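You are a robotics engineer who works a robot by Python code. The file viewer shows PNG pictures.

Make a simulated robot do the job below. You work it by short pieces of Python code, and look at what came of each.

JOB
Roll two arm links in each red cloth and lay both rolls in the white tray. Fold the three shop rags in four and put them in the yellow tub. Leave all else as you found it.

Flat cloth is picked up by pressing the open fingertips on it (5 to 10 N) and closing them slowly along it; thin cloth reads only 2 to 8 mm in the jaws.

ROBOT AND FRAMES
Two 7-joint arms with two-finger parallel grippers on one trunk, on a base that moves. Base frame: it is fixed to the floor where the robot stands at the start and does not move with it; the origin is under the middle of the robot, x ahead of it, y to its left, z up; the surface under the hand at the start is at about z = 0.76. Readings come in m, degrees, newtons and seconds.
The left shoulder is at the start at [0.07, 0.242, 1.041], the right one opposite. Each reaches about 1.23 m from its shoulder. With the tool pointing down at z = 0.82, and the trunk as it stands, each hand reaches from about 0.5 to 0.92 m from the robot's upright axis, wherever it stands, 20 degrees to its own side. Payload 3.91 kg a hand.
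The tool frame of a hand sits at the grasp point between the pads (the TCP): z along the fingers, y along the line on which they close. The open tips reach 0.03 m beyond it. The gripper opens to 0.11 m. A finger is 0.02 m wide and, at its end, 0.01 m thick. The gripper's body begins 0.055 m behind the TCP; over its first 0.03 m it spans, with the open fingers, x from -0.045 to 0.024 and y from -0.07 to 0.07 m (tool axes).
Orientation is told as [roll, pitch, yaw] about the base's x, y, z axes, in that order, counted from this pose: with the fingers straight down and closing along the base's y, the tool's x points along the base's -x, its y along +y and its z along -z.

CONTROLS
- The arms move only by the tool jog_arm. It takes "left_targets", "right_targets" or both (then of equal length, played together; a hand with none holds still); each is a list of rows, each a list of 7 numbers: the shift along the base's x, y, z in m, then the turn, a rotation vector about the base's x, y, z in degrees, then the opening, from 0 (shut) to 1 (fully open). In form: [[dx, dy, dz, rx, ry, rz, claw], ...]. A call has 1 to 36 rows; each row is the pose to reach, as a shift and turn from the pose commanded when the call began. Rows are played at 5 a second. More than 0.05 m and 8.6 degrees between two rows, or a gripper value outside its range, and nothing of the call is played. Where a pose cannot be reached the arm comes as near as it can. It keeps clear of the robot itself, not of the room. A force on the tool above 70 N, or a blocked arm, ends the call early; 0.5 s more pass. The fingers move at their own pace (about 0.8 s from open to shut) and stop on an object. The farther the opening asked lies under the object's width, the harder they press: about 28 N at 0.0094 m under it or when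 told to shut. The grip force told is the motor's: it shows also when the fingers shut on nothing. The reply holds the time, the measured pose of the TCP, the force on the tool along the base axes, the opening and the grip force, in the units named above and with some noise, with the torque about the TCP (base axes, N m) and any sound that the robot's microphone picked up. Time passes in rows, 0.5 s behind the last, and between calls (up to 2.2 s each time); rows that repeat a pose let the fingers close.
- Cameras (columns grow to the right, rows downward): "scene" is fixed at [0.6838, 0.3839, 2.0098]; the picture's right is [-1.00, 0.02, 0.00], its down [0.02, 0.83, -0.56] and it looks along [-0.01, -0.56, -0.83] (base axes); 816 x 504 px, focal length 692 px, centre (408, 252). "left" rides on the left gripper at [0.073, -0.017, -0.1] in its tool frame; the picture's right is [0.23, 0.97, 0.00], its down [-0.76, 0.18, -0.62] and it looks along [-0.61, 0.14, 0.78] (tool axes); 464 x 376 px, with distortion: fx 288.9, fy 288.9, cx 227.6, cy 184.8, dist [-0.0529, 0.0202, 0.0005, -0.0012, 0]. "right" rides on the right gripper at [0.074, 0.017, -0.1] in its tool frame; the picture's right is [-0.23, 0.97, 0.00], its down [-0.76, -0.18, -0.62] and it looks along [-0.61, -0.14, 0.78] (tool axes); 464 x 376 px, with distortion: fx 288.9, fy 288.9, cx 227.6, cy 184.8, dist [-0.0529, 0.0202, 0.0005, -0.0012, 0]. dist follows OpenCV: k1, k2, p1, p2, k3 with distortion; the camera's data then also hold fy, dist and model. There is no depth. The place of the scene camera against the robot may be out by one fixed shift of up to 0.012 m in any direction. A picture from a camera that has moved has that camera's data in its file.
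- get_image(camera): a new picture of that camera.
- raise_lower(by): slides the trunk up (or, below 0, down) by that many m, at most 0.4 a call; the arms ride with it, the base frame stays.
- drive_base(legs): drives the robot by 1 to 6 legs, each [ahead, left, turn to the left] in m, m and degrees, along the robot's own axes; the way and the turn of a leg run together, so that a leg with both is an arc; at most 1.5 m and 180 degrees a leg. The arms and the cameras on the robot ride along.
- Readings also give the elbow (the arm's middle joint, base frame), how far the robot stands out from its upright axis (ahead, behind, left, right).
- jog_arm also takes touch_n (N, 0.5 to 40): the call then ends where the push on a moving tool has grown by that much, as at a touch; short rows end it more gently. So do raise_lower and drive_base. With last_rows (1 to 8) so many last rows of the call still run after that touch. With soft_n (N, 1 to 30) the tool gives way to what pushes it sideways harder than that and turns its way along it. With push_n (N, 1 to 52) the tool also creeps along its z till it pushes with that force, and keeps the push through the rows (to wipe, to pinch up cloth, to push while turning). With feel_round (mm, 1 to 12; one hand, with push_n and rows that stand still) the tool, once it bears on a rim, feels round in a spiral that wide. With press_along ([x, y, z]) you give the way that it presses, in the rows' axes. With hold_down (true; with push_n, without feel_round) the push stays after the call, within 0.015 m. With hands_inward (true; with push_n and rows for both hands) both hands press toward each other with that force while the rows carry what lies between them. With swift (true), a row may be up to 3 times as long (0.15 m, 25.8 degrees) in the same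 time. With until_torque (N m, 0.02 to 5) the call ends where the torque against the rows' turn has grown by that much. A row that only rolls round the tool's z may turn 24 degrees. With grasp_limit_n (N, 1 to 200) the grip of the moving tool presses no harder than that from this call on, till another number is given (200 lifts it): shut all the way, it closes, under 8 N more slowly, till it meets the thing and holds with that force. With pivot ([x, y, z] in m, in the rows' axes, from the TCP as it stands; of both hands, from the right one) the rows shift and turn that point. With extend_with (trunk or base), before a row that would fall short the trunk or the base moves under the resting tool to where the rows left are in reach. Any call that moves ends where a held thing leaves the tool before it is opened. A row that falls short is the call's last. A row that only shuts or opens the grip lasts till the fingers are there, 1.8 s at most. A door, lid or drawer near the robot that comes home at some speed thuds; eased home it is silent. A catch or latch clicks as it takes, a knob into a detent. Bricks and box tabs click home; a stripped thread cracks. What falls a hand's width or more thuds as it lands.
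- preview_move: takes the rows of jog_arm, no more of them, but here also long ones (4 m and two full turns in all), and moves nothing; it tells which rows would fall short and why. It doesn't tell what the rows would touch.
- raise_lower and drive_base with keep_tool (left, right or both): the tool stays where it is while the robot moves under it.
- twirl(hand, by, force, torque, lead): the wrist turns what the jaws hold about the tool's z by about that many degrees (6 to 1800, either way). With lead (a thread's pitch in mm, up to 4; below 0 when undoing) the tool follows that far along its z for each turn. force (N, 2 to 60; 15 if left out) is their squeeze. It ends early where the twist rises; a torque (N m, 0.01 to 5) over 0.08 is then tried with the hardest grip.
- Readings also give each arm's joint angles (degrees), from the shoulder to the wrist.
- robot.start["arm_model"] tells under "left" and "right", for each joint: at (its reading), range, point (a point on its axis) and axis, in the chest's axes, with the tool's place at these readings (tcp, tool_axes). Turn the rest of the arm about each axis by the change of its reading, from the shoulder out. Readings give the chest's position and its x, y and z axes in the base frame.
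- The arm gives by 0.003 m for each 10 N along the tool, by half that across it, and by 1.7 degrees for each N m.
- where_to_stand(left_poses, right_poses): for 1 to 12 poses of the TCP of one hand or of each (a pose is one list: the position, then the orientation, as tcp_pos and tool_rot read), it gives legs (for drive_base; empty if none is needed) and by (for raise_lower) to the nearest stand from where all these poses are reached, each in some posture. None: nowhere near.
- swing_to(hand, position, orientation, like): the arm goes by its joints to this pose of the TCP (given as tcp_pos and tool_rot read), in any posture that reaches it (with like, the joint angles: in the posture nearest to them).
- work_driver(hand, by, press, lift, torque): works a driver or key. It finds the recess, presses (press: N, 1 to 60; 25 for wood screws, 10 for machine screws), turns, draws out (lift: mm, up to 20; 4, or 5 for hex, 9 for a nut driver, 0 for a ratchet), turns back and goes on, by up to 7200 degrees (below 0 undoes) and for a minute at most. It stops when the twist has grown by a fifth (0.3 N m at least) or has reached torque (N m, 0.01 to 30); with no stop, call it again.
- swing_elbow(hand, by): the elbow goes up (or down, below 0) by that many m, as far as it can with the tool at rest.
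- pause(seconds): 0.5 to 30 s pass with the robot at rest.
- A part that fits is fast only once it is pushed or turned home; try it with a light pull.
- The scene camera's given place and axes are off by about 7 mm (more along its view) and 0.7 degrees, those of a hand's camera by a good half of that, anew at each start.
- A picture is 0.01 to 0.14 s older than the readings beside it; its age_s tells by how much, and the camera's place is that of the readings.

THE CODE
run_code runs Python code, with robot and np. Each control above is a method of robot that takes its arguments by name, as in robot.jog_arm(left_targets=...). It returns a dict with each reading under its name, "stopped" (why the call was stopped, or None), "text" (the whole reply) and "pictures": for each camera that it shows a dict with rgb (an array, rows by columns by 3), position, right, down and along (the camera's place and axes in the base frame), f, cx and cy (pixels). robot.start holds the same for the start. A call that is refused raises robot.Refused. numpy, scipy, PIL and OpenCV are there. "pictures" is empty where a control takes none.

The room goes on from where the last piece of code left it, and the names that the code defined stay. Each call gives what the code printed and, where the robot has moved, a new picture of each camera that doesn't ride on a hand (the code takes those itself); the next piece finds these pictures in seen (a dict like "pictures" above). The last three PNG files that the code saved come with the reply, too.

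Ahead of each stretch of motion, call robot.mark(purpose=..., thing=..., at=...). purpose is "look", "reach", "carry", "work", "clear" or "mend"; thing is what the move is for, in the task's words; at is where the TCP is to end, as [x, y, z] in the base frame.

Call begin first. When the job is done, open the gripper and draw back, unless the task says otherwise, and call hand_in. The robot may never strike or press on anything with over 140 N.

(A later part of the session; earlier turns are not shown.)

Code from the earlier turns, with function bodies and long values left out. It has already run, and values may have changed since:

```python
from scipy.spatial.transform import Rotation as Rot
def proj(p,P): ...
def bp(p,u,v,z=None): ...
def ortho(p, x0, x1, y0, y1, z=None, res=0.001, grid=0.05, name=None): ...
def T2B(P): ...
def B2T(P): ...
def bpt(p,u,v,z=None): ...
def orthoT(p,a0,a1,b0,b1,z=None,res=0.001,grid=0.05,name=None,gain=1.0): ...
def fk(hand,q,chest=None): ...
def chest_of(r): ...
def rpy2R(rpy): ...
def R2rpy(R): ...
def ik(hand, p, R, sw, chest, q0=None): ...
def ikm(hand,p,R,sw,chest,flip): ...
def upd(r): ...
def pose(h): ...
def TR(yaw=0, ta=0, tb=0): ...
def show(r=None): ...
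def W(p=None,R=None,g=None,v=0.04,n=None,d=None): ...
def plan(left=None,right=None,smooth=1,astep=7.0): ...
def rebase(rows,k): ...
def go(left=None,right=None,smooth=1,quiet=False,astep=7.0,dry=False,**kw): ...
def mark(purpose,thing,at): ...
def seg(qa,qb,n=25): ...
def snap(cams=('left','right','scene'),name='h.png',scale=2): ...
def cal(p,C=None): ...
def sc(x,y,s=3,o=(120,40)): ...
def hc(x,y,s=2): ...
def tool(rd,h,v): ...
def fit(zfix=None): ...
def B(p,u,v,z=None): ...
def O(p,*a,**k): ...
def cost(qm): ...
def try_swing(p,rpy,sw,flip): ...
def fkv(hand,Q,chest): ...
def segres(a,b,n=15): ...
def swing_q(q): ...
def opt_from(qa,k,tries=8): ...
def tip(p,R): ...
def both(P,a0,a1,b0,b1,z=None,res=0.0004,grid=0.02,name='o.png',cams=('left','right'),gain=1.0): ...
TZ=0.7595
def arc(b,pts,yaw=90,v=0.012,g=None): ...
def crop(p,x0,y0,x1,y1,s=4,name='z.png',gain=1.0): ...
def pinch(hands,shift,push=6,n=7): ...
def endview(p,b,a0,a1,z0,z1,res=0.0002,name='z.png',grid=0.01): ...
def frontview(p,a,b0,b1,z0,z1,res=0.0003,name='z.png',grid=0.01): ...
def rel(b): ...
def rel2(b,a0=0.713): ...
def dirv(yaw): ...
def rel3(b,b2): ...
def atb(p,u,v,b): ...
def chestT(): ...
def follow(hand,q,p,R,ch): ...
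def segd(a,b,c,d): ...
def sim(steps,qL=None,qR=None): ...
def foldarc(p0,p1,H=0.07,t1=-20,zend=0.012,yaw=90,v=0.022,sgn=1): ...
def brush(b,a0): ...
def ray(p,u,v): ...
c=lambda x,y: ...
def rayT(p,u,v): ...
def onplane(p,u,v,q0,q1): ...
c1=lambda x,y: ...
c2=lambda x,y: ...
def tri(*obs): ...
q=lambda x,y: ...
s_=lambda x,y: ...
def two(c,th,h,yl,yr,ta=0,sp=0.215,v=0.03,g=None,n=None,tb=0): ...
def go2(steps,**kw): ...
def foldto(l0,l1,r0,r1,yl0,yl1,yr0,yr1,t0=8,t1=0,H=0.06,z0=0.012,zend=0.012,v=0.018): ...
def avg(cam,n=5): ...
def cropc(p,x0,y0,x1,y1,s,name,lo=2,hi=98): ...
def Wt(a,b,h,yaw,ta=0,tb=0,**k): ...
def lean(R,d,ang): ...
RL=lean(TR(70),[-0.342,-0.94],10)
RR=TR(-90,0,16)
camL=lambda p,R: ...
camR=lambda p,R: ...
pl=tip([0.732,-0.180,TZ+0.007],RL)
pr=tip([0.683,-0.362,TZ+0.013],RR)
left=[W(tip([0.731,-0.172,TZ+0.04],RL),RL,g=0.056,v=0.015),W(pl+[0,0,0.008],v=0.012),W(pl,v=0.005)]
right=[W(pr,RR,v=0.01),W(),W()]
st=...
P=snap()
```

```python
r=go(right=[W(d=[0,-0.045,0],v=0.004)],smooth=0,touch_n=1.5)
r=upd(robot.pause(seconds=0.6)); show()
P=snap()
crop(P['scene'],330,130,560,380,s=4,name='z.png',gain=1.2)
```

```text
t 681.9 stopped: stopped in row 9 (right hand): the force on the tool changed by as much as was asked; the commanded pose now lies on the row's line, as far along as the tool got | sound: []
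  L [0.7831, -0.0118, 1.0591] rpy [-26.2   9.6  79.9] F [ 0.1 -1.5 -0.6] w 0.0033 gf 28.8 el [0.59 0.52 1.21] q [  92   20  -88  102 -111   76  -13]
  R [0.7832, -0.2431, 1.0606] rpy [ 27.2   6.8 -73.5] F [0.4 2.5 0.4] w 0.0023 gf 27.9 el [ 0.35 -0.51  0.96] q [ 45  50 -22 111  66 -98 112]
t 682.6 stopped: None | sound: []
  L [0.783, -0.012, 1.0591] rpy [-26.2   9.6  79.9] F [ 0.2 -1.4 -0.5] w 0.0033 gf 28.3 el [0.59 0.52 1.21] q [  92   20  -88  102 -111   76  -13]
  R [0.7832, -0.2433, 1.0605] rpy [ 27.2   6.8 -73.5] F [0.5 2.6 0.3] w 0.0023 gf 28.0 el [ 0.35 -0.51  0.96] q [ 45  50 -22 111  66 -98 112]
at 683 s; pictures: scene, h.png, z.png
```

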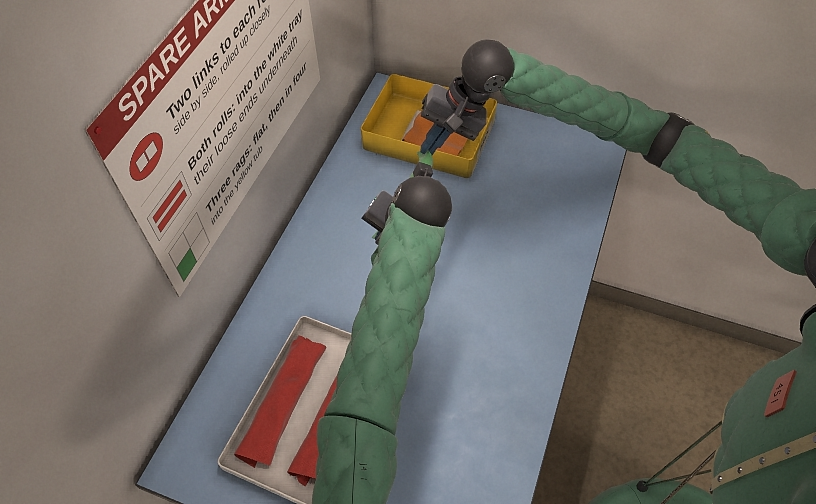

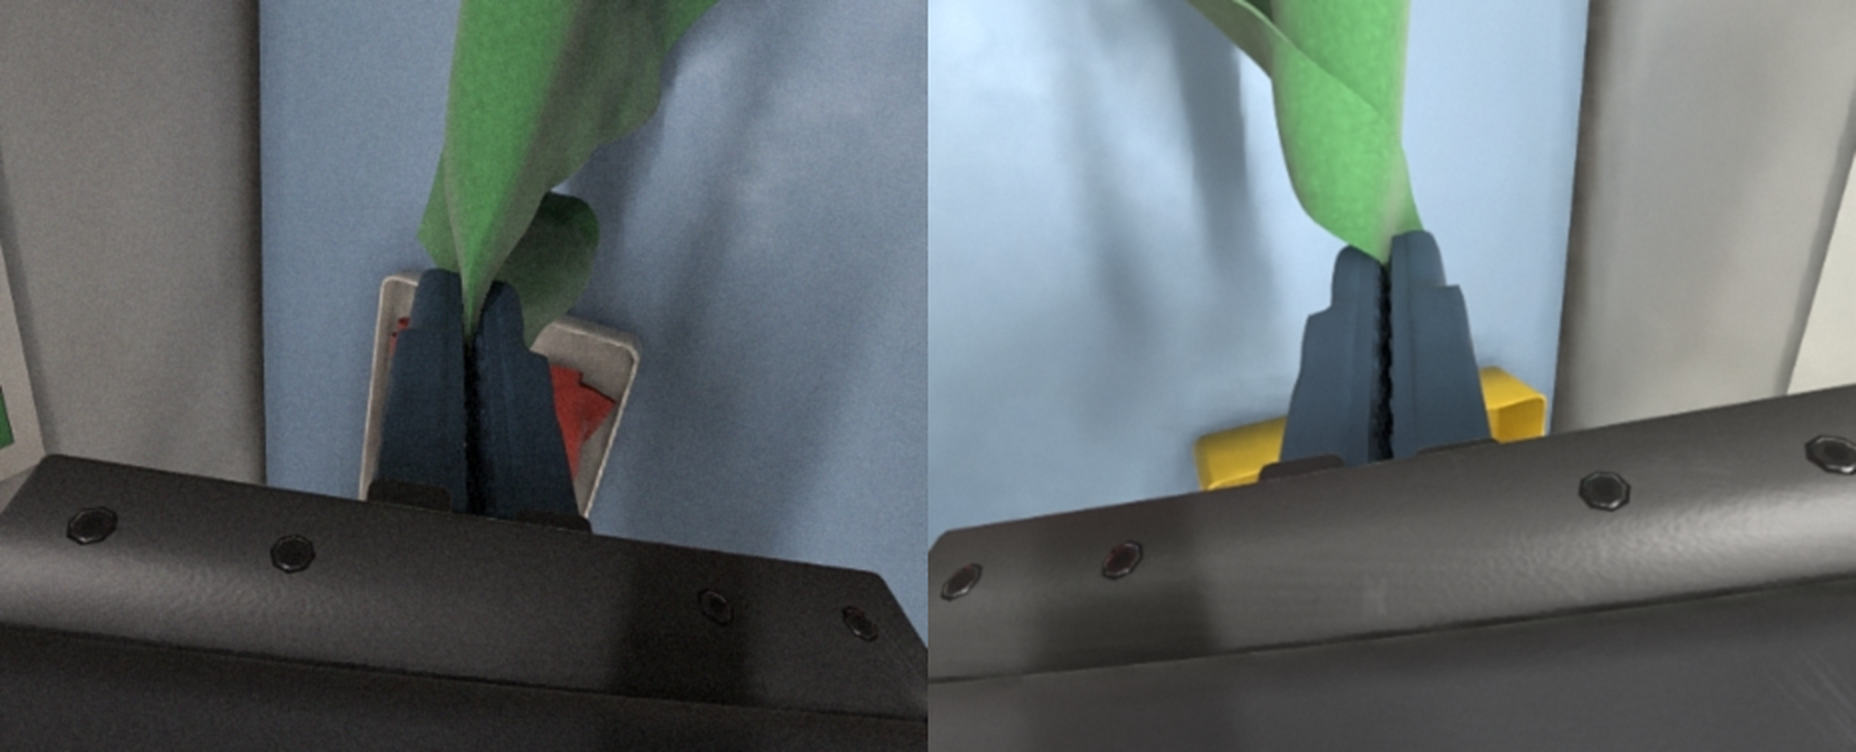

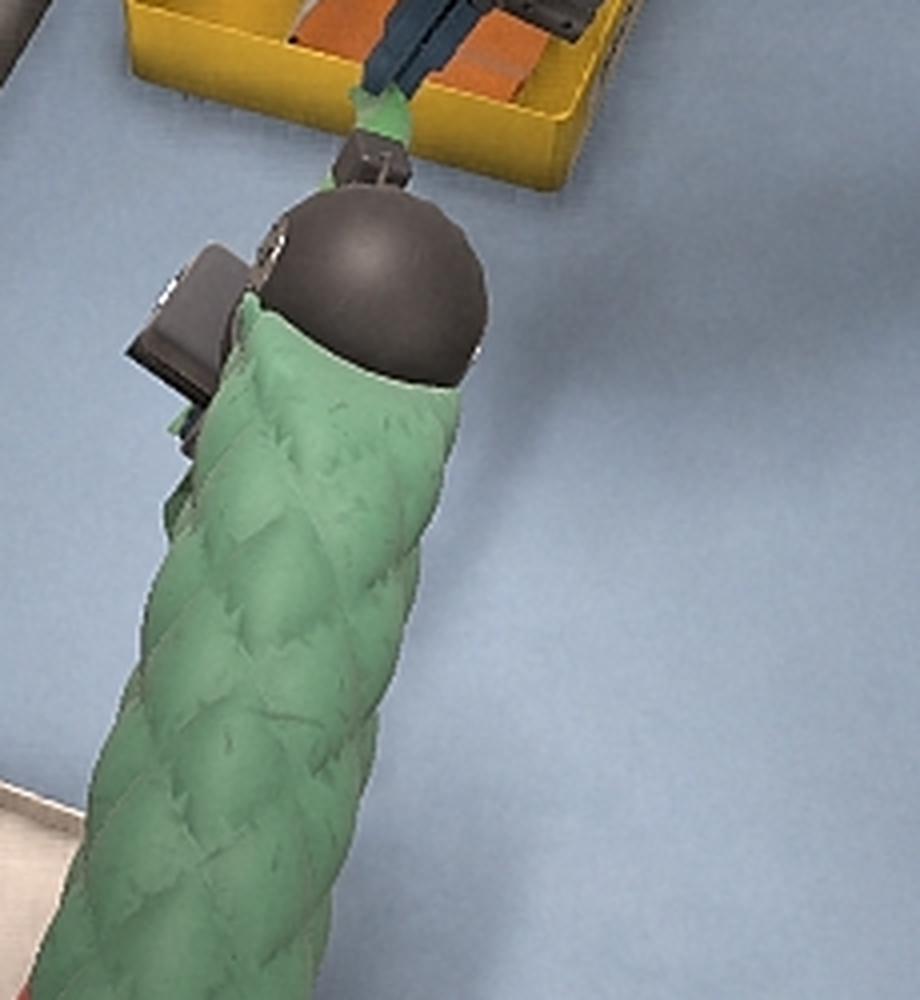

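```python
pL,RL0=pose('left'); pR,RR0=pose('right'); tL=pL+0.03*RL0[:,2]; tR=pR+0.03*RR0[:,2]; print(tL,tR)
RL=TR(85,25,-17); RR=TR(-65,25,-15)
l=W(tip(tL,RL),RL); x=W(tip(tR+[0,0.003,0],RR),RR)
print(np.linalg.norm(camL(l['p'],RL)-camR(x['p'],RR)))
sim([((l['p'],RL),(x['p'],RR))])
go(left=[l],right=[x],dry=True)
```

```text
[ 0.795 -0.019  1.033] [ 0.795 -0.236  1.034]
0.08914967528902193
L [ 0.783 -0.01   1.059] [  90   21  -87  102 -111   72  -15] el [0.59 0.53 1.19] | R [ 0.783 -0.226  1.06 ] [  56   48  -41  113   45 -111  106] el [ 0.4 -0.5  1. ] minb -0.513 | d 0.209
6 rows; every row is in reach
at 684 s; pictures: scene
```

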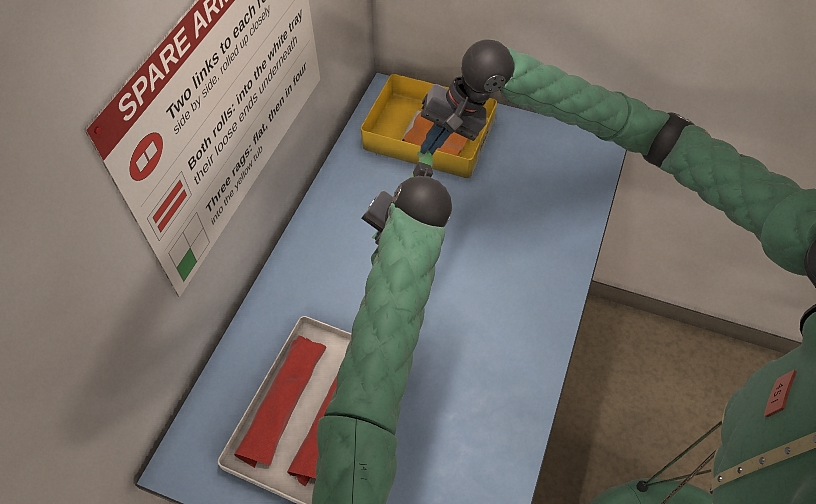

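```python
r=go(left=[l],right=[x],astep=5)
r=upd(robot.pause(seconds=0.6)); show()
P=snap()
crop(P['scene'],330,130,560,380,s=4,name='z.png',gain=1.2)
```

```text
t 685.7 stopped: None | sound: []
  L [0.7831, -0.0105, 1.0589] rpy [-27.1  13.   78. ] F [ 0.5 -1.3 -0.6] w 0.0033 gf 27.8 el [0.59 0.54 1.2 ] q [  91   21  -86  103 -111   73  -14]
  R [0.783, -0.2257, 1.0611] rpy [ 18.3 -22.9 -72. ] F [0.4 2.5 0.4] w 0.0023 gf 27.8 el [ 0.39 -0.52  1.04] q [  62   53  -48  114   50 -108  111]
t 686.4 stopped: None | sound: []
  L [0.7831, -0.0104, 1.0589] rpy [-27.1  13.   78. ] F [ 0.5 -1.4 -0.7] w 0.0033 gf 28.0 el [0.59 0.54 1.2 ] q [  91   21  -86  103 -111   73  -14]
  R [0.7831, -0.2256, 1.0609] rpy [ 18.3 -22.9 -72. ] F [0.4 2.7 0.3] w 0.0023 gf 28.5 el [ 0.39 -0.52  1.04] q [  62   53  -48  114   50 -108  111]
at 686 s; pictures: scene, h.png, z.png
```

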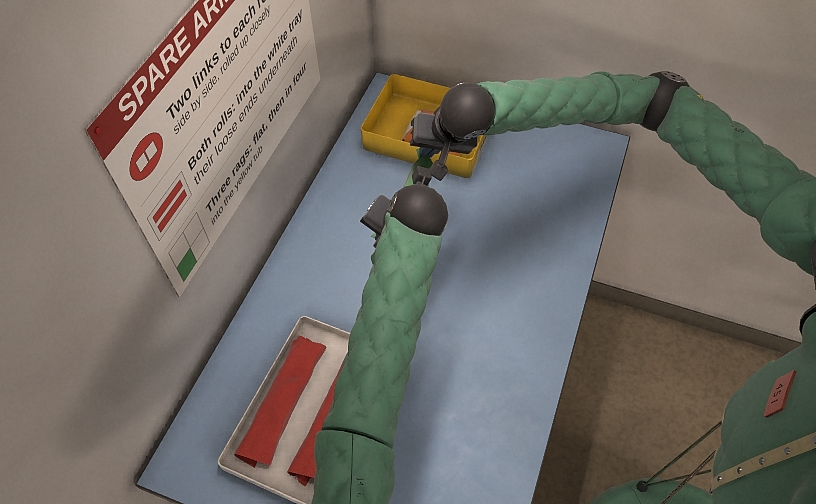

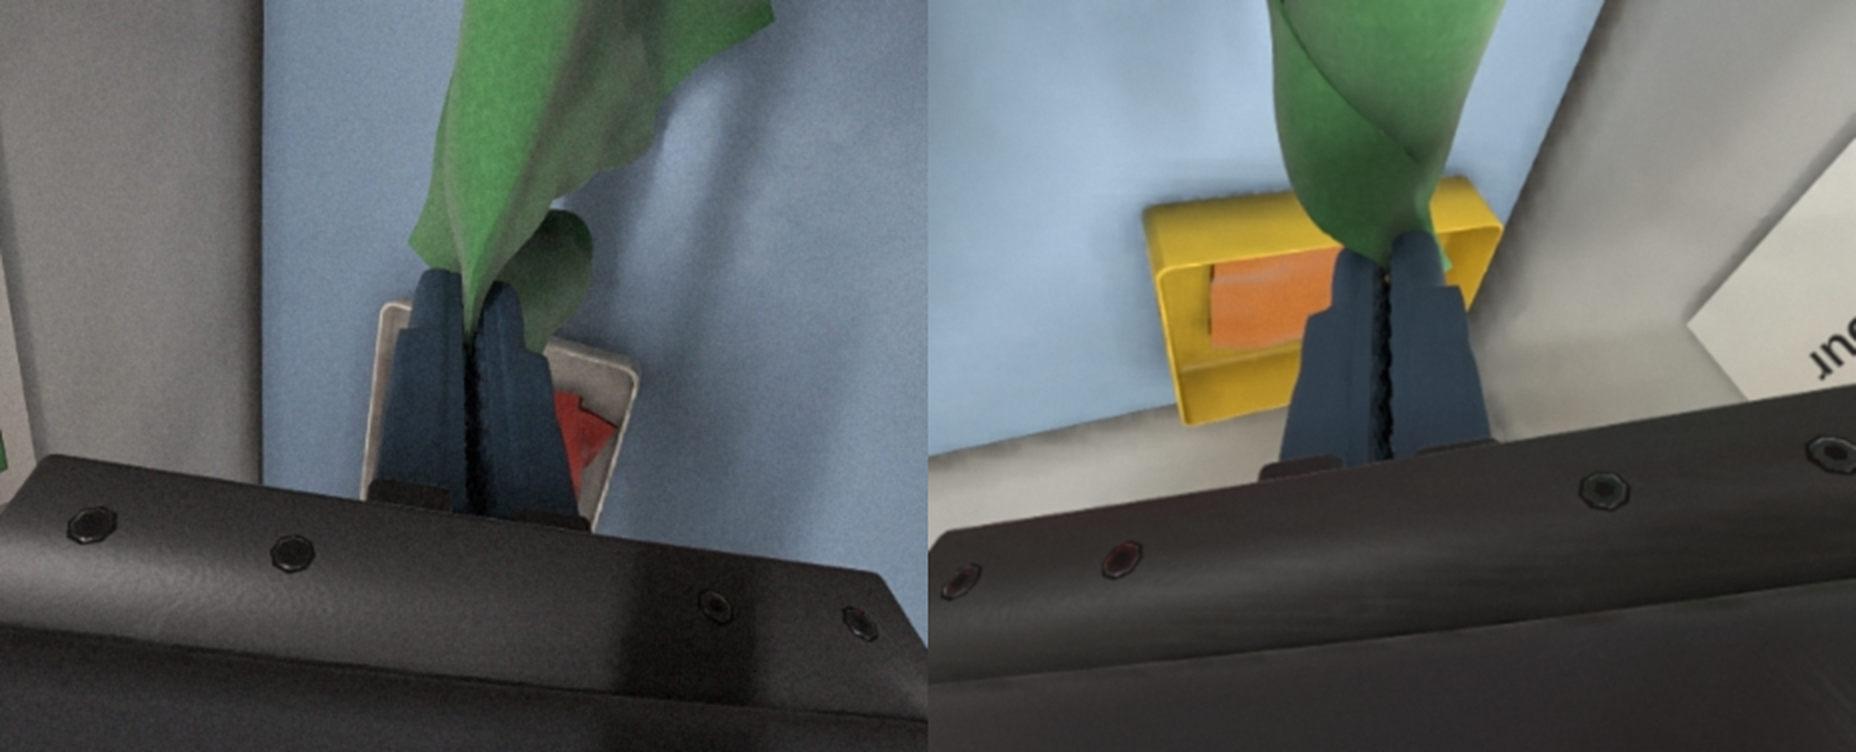

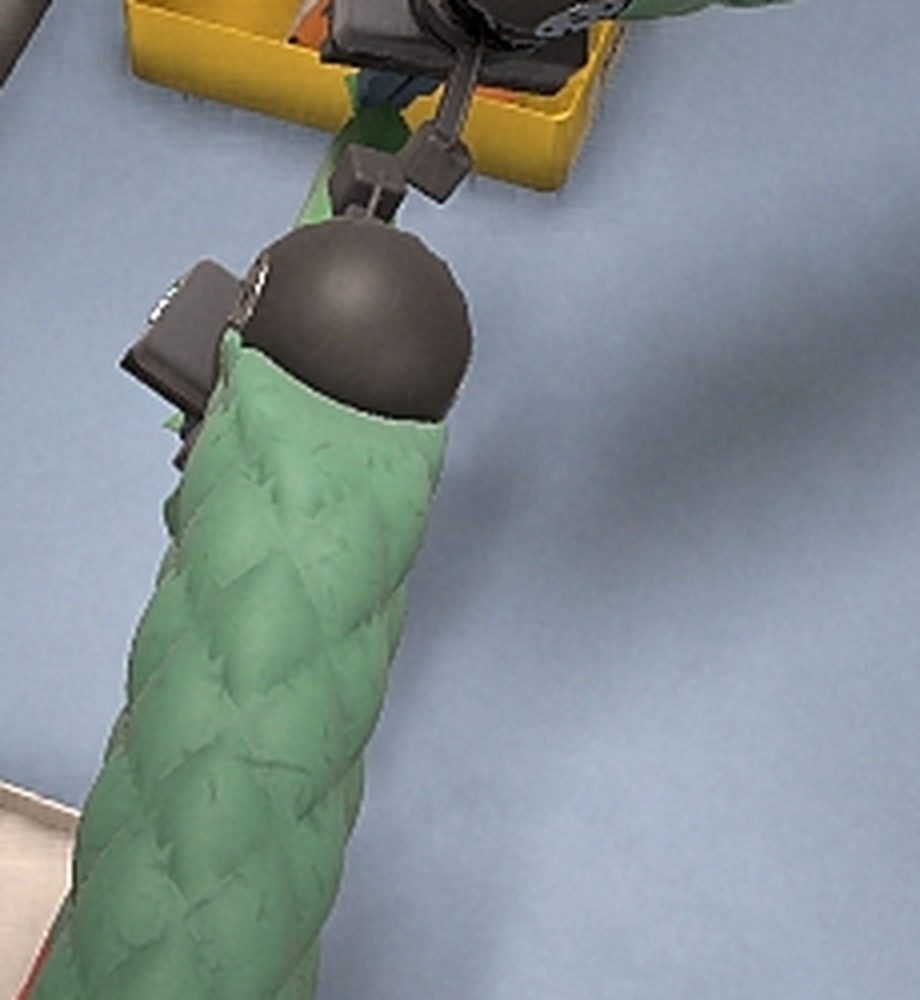

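```python
def two2(c,h,ta,sp,RLf,RRf,v=0.02):
    RL=RLf(ta); RR=RRf(ta)
    return W(tip([c[0],c[1]+sp/2,TZ+h],RL),RL,v=v),W(tip([c[0],c[1]-sp/2,TZ+h],RR),RR,v=v)
fL=lambda t:TR(85,t,-15); fR=lambda t:TR(-68,t,-10)
st=[two2((0.775,-0.12),0.235,25,0.213,fL,fR,0.016),two2((0.725,-0.115),0.175,23,0.213,fL,fR),two2((0.66,-0.11),0.115,20,0.213,fL,fR),two2((0.595,-0.11),0.06,16,0.213,fL,fR),two2((0.555,-0.11),0.028,12,0.213,fL,fR),two2((0.52,-0.11),0.016,8,0.213,fL,fR,0.014)]
print([round(np.linalg.norm(camL(l['p'],l['R'])-camR(x['p'],x['R'])),3) for l,x in st])
sim([((l['p'],l['R']),(x['p'],x['R'])) for l,x in st[-2:]])
go2(st,dry=True)
mark('work','green rag: lay it flat',[0.52,-0.11,0.805])
r=go2(st)
P=snap()
O(P['scene'],0.44,0.84,-0.32,0.12,z=TZ+0.003,res=0.0005,grid=0.02,name='o.png',gain=1.3)
```

```text
[np.float64(0.087), np.float64(0.087), np.float64(0.087), np.float64(0.087), np.float64(0.087), np.float64(0.087)]
L [0.549 0.004 0.816] [  75   23  -98  121 -124   73    6] el [0.56 0.55 1.05] | R [ 0.549 -0.211  0.816] [ 35  66 -53 133  49 -95 128] el [ 0.23 -0.59  1.  ] minb -0.592 | d 0.212
L [0.516 0.004 0.804] [  73   22  -99  123 -123   73    8] el [0.56 0.55 1.03] | R [ 0.516 -0.211  0.805] [ 33  67 -54 135  51 -95 129] el [ 0.22 -0.6   1.  ] minb -0.598 | d 0.212
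24 rows; every row is in reach
t 691.6 stopped: None | sound: []
  L [0.516, 0.0049, 0.8038] rpy [-10.   14.3  82.7] F [ 0.4 -1.1 -0.2] w 0.0033 gf 27.9 el [0.56 0.55 1.03] q [  73   23  -98  124 -124   74    9]
  R [0.5158, -0.2107, 0.8048] rpy [  3.8 -12.7 -69.2] F [0.5 2.  0.2] w 0.0023 gf 28.2 el [ 0.22 -0.6   1.  ] q [ 33  67 -54 136  51 -96 130]
at 692 s; pictures: scene, h.png, o.png
```

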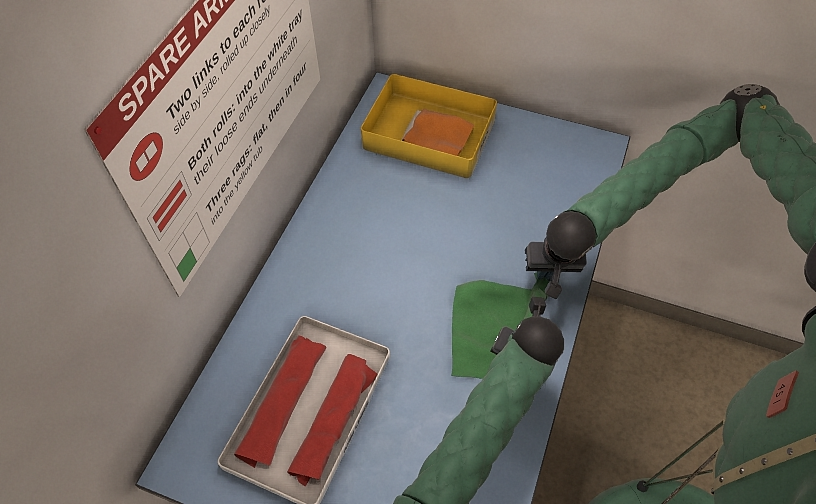

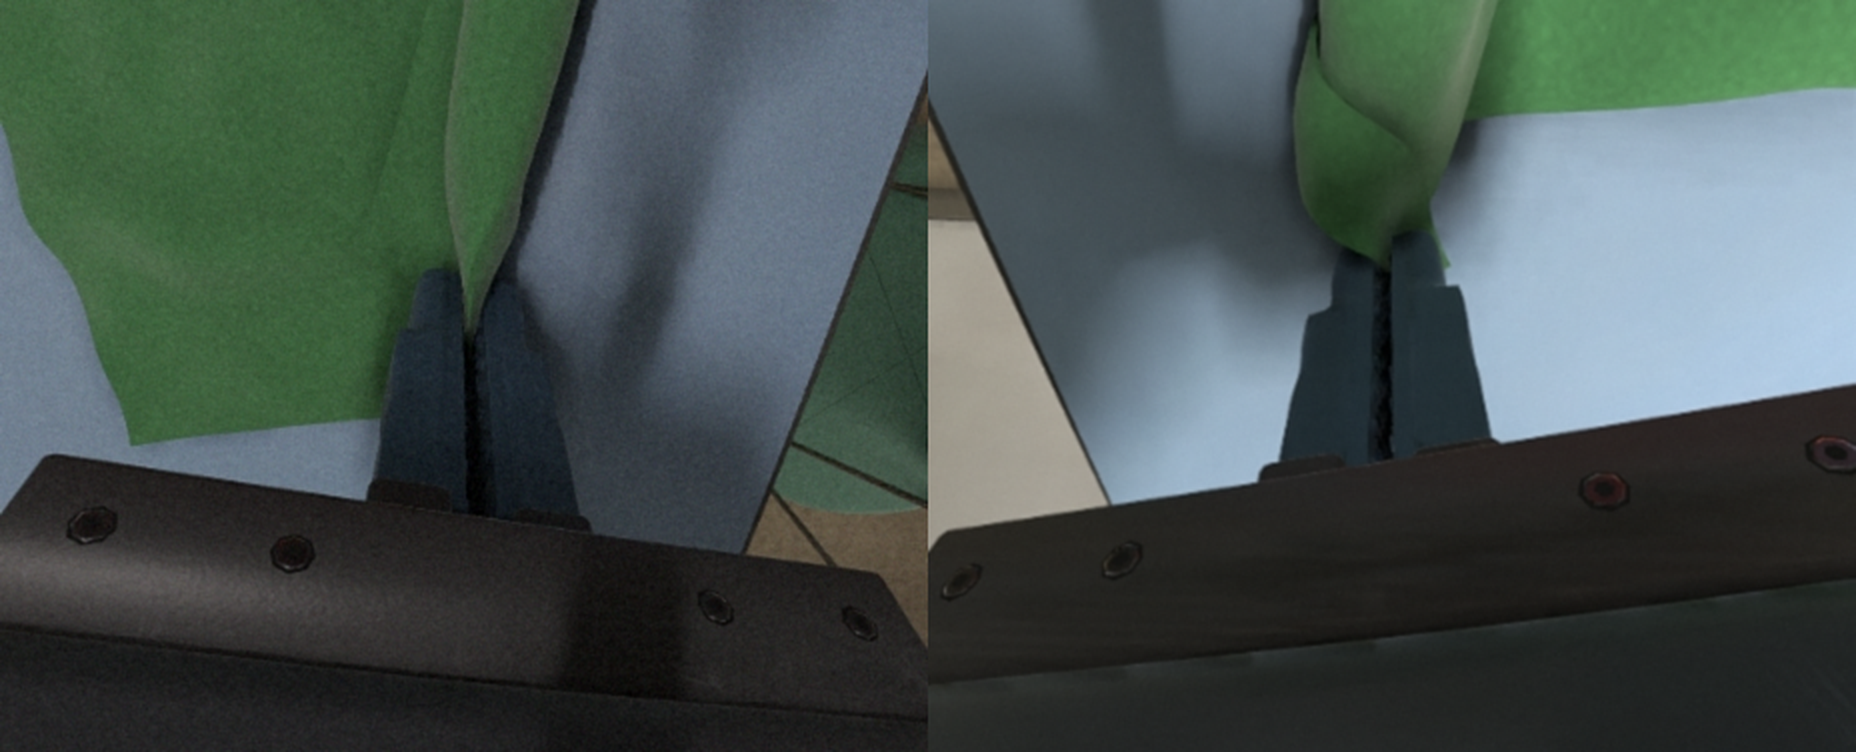

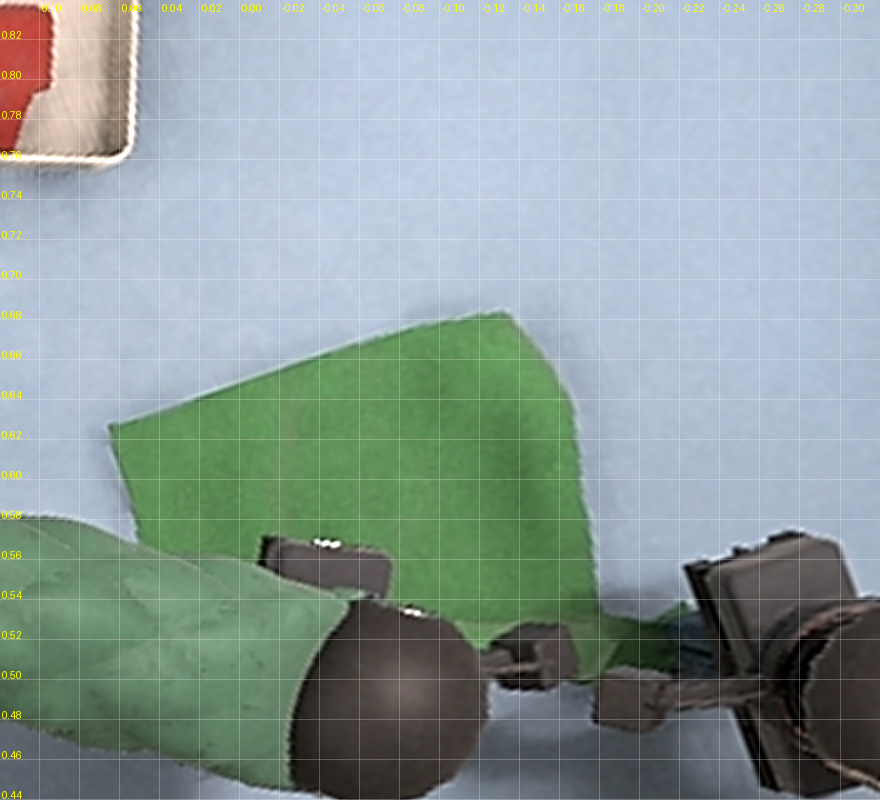

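```python
fL=lambda t:TR(86,t,-12); fR=lambda t:TR(-75,t,-8)
st=[two2((0.535,-0.115),0.07,15,0.213,fL,fR,0.02),two2((0.575,-0.13),0.16,24,0.213,fL,fR,0.025),two2((0.62,-0.145),0.205,26,0.213,fL,fR,0.022),two2((0.685,-0.155),0.165,24,0.213,fL,fR,0.02),two2((0.76,-0.16),0.10,20,0.213,fL,fR,0.02),two2((0.825,-0.16),0.055,18,0.213,fL,fR,0.018),two2((0.828,-0.16),0.03,10,0.213,fL,fR,0.01),two2((0.82,-0.16),0.012,0,0.213,fL,fR,0.008)]
print([round(np.linalg.norm(camL(l['p'],l['R'])-camR(x['p'],x['R'])),3) for l,x in st])
sim([((l['p'],l['R']),(x['p'],x['R'])) for l,x in st])
go2(st,dry=True)
```

```text
[np.float64(0.08), np.float64(0.08), np.float64(0.08), np.float64(0.08), np.float64(0.08), np.float64(0.08), np.float64(0.08), np.float64(0.08)]
L [ 0.527 -0.002  0.858] [  77   20  -97  124 -124   80   11] el [0.57 0.53 1.07] | R [ 0.527 -0.217  0.858] [ 34  70 -50 138  52 -93 136] el [ 0.2  -0.61  1.03] minb -0.610 | d 0.213
L [ 0.563 -0.017  0.946] [  84   19  -94  124 -124   84   11] el [0.59 0.51 1.13] | R [ 0.563 -0.232  0.947] [ 39  72 -45 139  53 -92 135] el [ 0.21 -0.62  1.06] minb -0.618 | d 0.213
L [ 0.607 -0.032  0.991] [  87   18  -91  120 -121   83    7] el [0.59 0.5  1.16] | R [ 0.607 -0.247  0.991] [ 44  71 -42 135  56 -94 130] el [ 0.23 -0.61  1.06] minb -0.617 | d 0.213
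L [ 0.673 -0.042  0.951] [  85   17  -92  111 -121   78    0] el [0.59 0.5  1.14] | R [ 0.673 -0.257  0.952] [ 44  65 -45 125  53 -93 125] el [ 0.26 -0.59  1.03] minb -0.607 | d 0.213
L [ 0.75  -0.047  0.887] [  81   15  -93   98 -118   72   -9] el [0.59 0.48 1.11] | R [ 0.75  -0.262  0.887] [ 46  58 -48 112  51 -91 119] el [ 0.31 -0.55  0.99] minb -0.585 | d 0.213
L [ 0.816 -0.047  0.842] [  79   13  -94   87 -115   67  -17] el [0.59 0.46 1.08] | R [ 0.816 -0.262  0.843] [ 48  52 -51 101  49 -89 114] el [ 0.35 -0.52  0.97] minb -0.546 | d 0.213
L [ 0.823 -0.047  0.818] [  77   12  -92   81 -107   69  -23] el [0.59 0.45 1.07] | R [ 0.823 -0.262  0.819] [ 49  49 -52  95  53 -93 111] el [ 0.37 -0.5   0.96] minb -0.510 | d 0.213
L [ 0.82  -0.047  0.801] [ 75  10 -91  76 -98  72 -29] el [0.59 0.43 1.05] | R [ 0.82  -0.262  0.801] [  51   47  -53   90   57 -100  108] el [ 0.39 -0.48  0.96] minb -0.495 | d 0.213
32 rows; every row is in reach
at 692 s; pictures: scene
```

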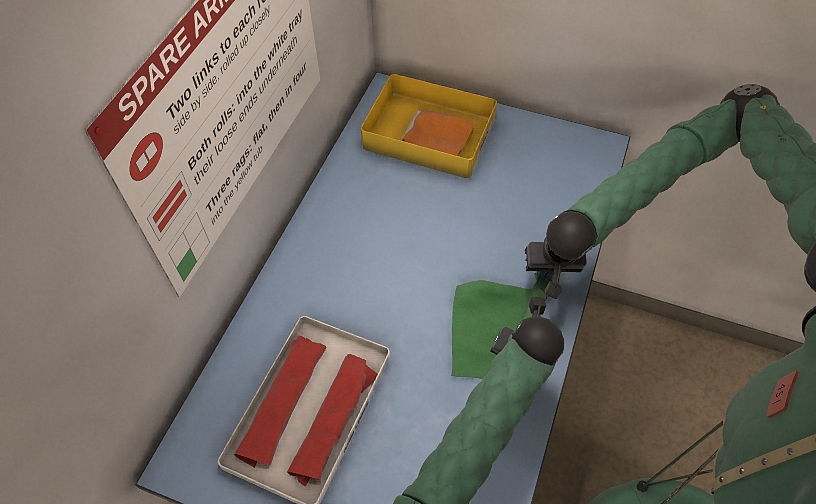

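```python
mark('work','green rag: turn it over and spread it',[0.82,-0.16,0.80])
r=go2(st[:6])
P=snap()
O(P['scene'],0.54,0.94,-0.36,0.08,z=TZ+0.003,res=0.0005,grid=0.02,name='o.png',gain=1.3)
```

```text
t 697.2 stopped: None | sound: []
  L [0.8154, -0.0474, 0.8422] rpy [-18.9  10.1  82.4] F [ 0.1 -1.1 -0.3] w 0.0033 gf 28.0 el [0.59 0.47 1.09] q [  79   14  -94   89 -116   68  -16]
  R [0.816, -0.2629, 0.8424] rpy [ 15.3 -12.1 -77.8] F [0.4 2.2 0. ] w 0.0023 gf 28.2 el [ 0.34 -0.52  0.97] q [ 48  53 -50 103  49 -90 114]
at 697 s; pictures: scene, h.png, o.png
```

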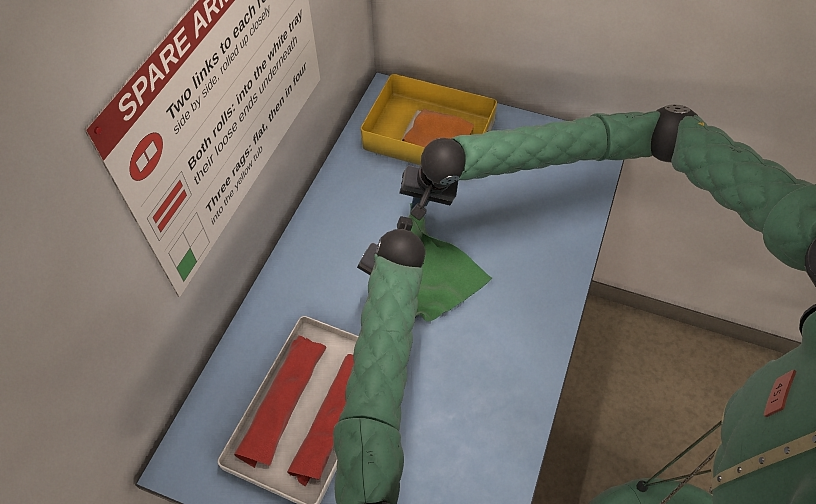

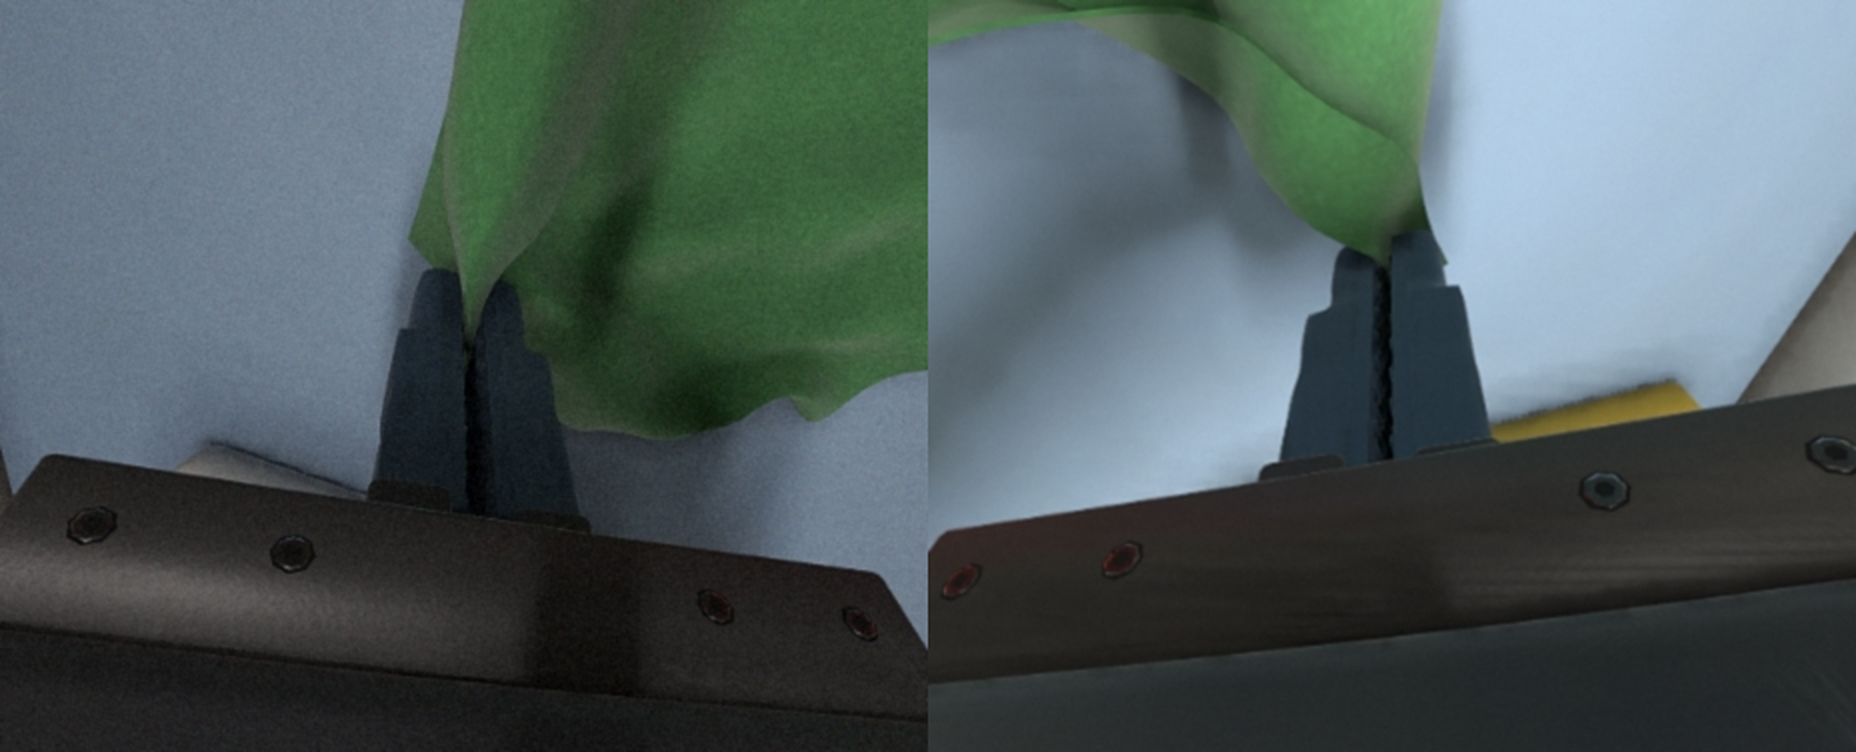

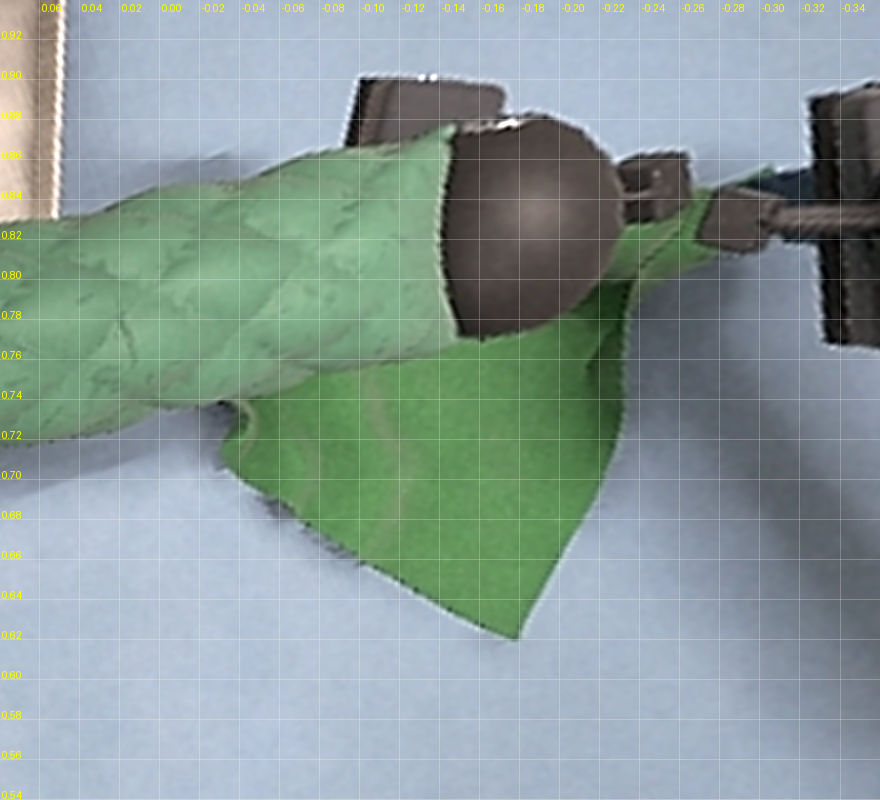

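```python
RLn=lean(TR(86),[0,-1],9); RRn=TR(-80,0,-6)
l=[W(tip([0.826,-0.0535,TZ+0.03],fL(10)),fL(10),v=0.01),W(tip([0.815,-0.056,TZ+0.012],RLn),RLn,v=0.008),W(tip([0.813,-0.056,TZ+0.0065],RLn),v=0.004)]
x=[W(tip([0.826,-0.266,TZ+0.03],fR(10)),fR(10),v=0.01),W(tip([0.815,-0.266,TZ+0.012],RRn),RRn,v=0.008),W()]
r=go(left=l,right=x,quiet=True)
u=dirv(86)
r=go(left=[W(n=2),W(d=0.027*u,g=0.06,n=10),W(n=1)],smooth=0,push_n=3)
P0=snap(('left','right'),name='h2.png')
r=go(left=[W(d=[0,0,0.015],v=0.008),W(d=[-0.005,0.01,0.05],v=0.025)])
P=snap()
both(P,0.56,0.96,-0.34,0.06,z=TZ+0.003,res=0.0006,grid=0.02,name='o.png',gain=1.3,cams=('left','scene'))
```

```text
t 702.3 stopped: None | sound: []
  L [0.8402, -0.0533, 0.7941] rpy [-0.1  8.9 85.9] F [-0.4 -0.1  2.5] w 0.0597 gf 0.2 el [0.59 0.41 1.06] q [ 76   8 -91  73 -98  75 -29]
  R [0.8149, -0.2628, 0.8014] rpy [ -0.7  -5.5 -80.1] F [0.6 0.4 0.3] w 0.0023 gf 27.8 el [ 0.37 -0.49  0.95] q [  49   48  -50   93   59 -100  113]
t 703.9 stopped: None | sound: []
  L [0.8352, -0.044, 0.8583] rpy [-0.3  8.9 85.9] F [ 0.5  0.1 -0.3] w 0.0597 gf 0.0 el [0.6  0.43 1.09] q [ 80  10 -89  77 -96  78 -27]
  R [0.8149, -0.263, 0.8012] rpy [ -0.8  -5.5 -80. ] F [0.6 0.4 0.1] w 0.0023 gf 27.8 el [ 0.37 -0.49  0.95] q [  49   48  -50   93   59 -100  113]
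at 704 s; pictures: scene, h2.png, h.png, o.png
```

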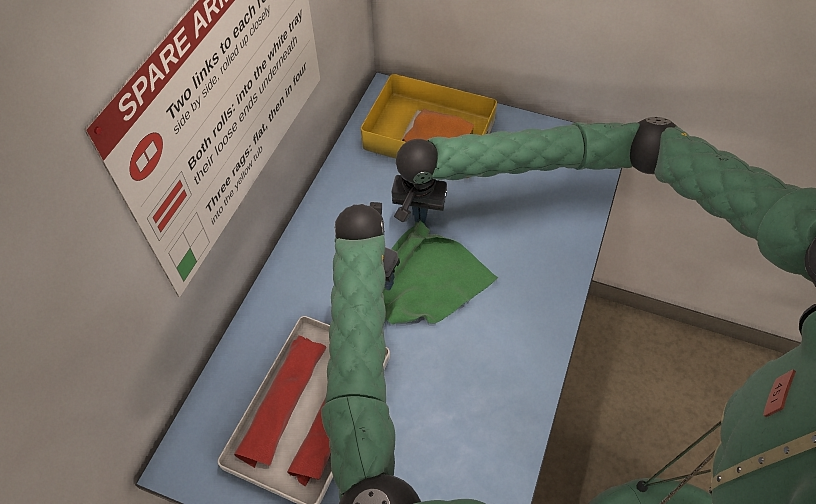

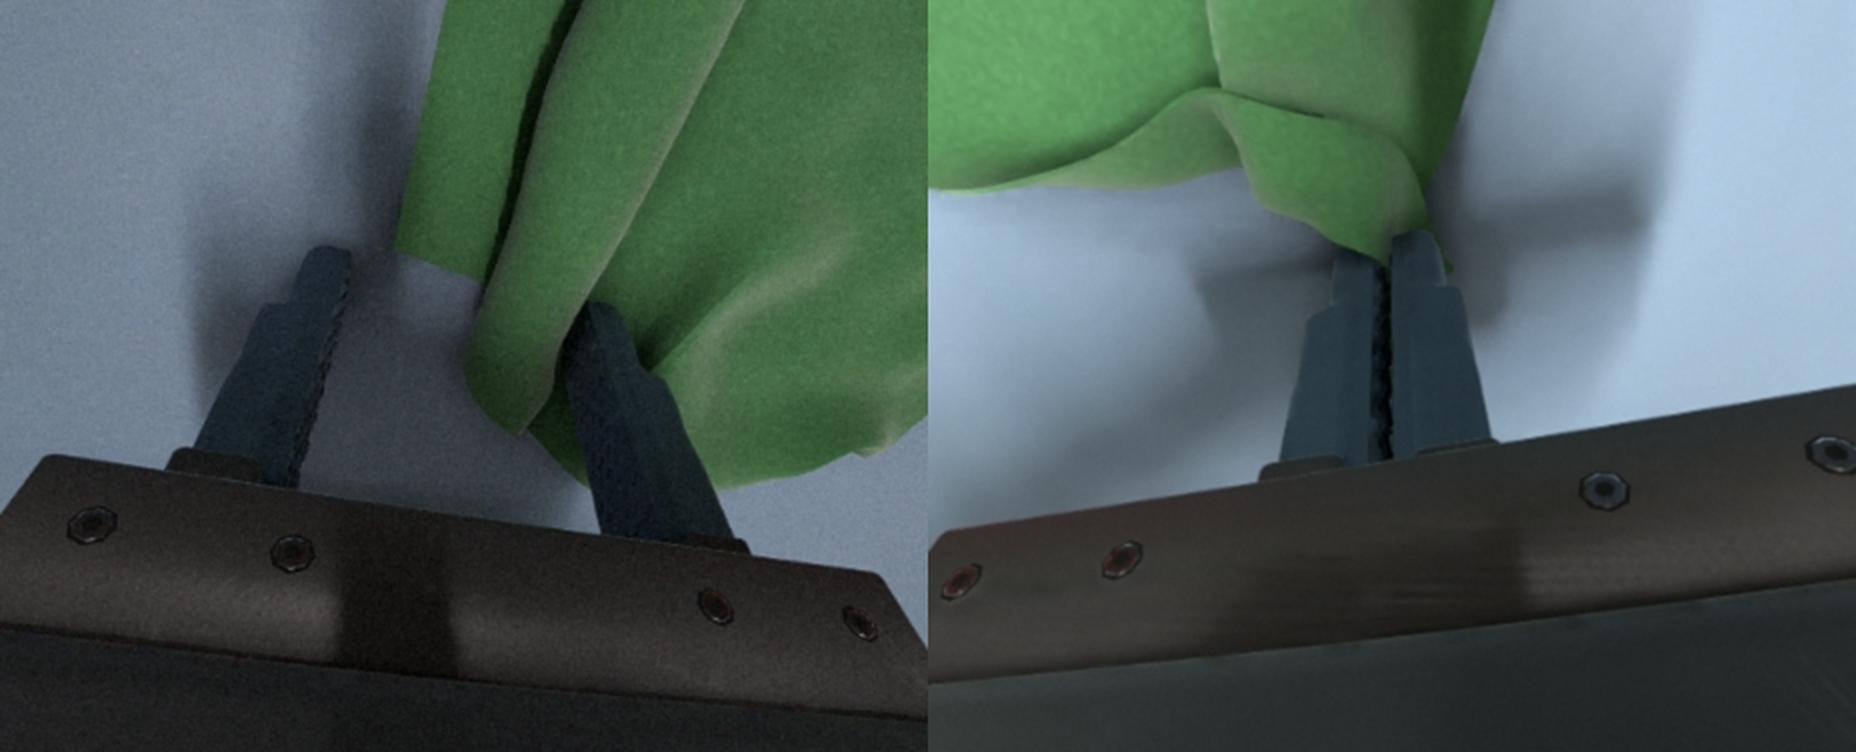

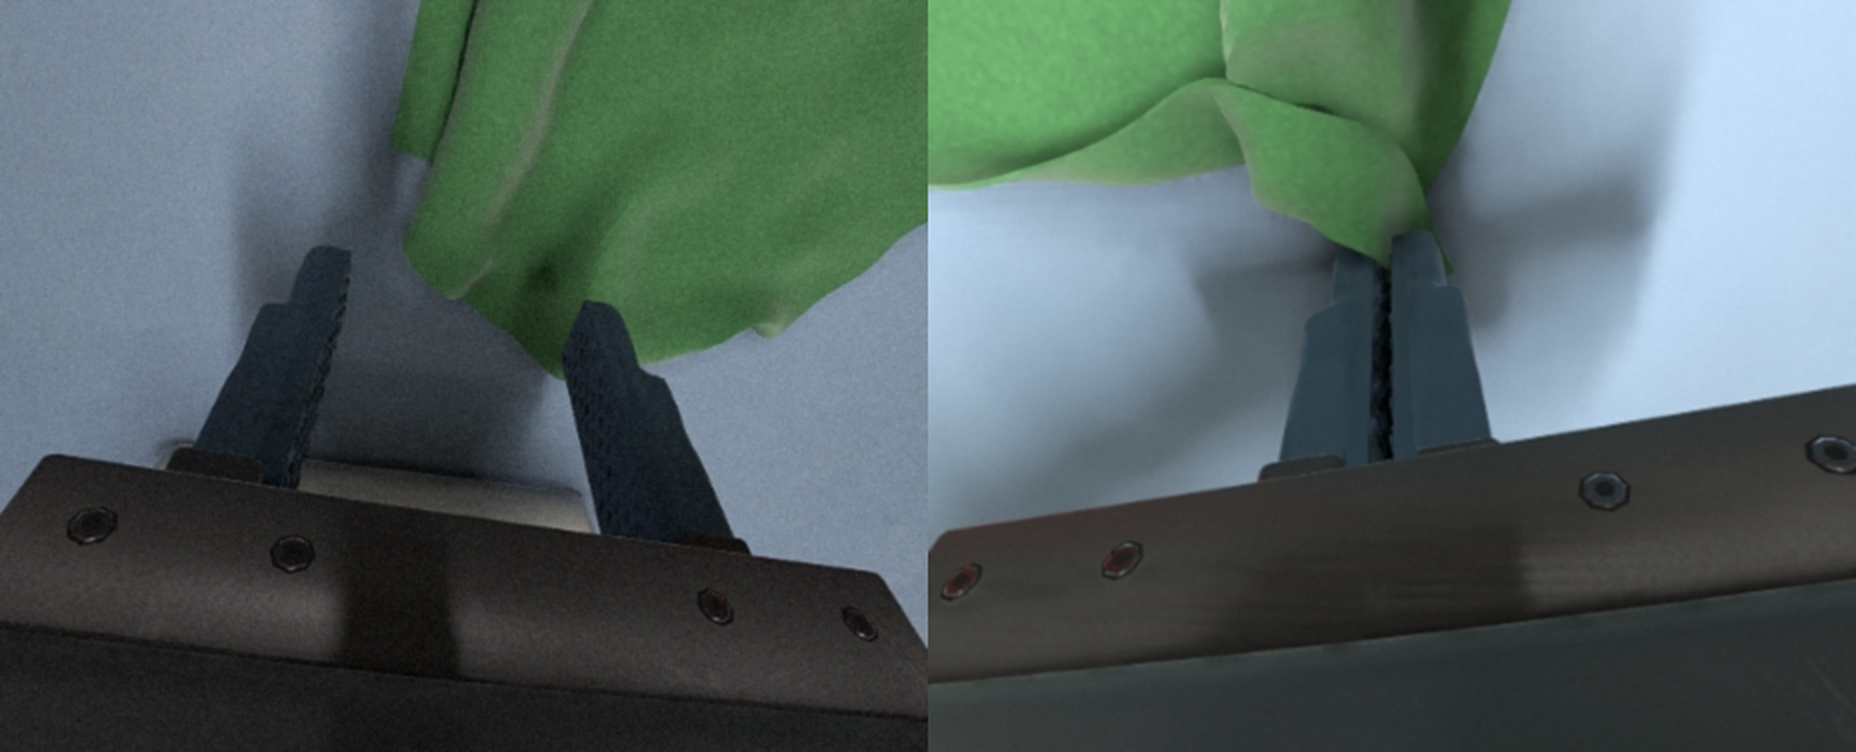

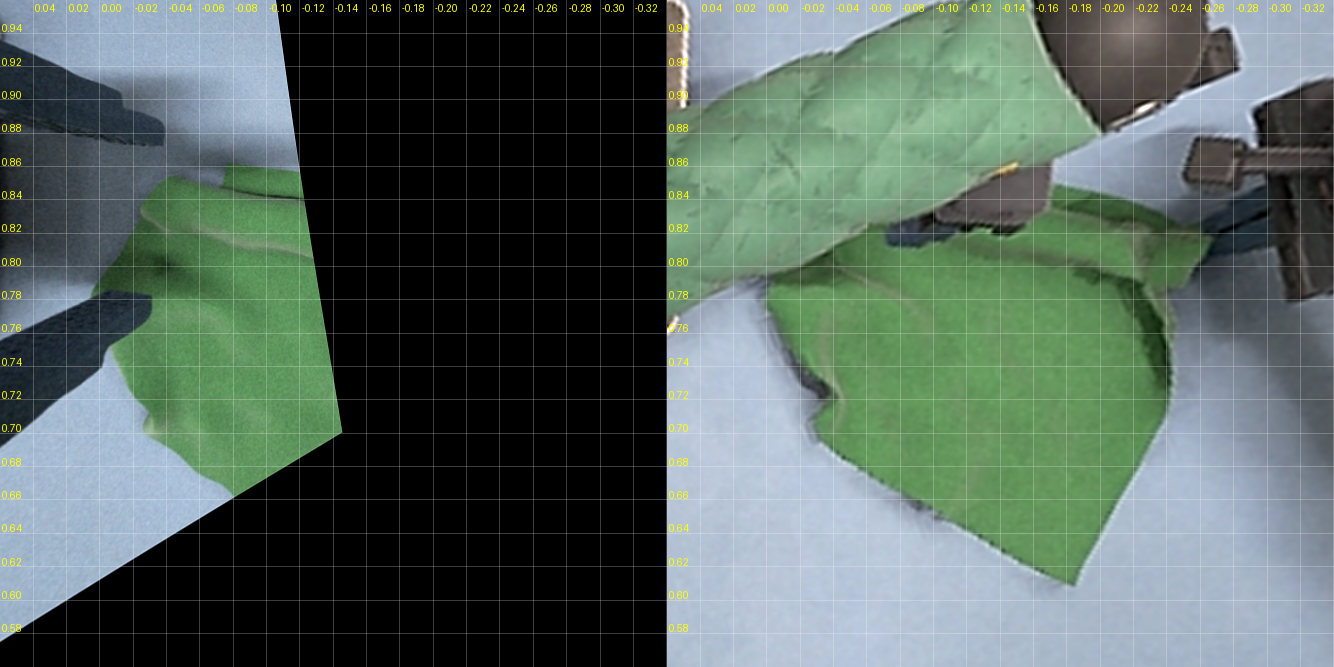

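```python
for nm,Pp,pts in (('high',P['left'],[(391,147),(418,0),(432,162),(475,0)]),('low',P0['left'],[(394,250),(445,0),(478,281),(578,0)])):
    print(nm,[np.round(B(Pp,*hc(x,y),TZ+z)[:2],4).tolist() for (x,y),z in zip(pts,(0.002,0.002,0.004,0.006))])
```

```text
high [[0.8617, -0.0757], [0.8578, -0.1197], [0.8474, -0.0731], [0.8408, -0.122]]
low [[0.8596, -0.0709], [0.8544, -0.1266], [0.8375, -0.0663], [0.8275, -0.1306]]
at 704 s; pictures: none, as the robot has not moved
```

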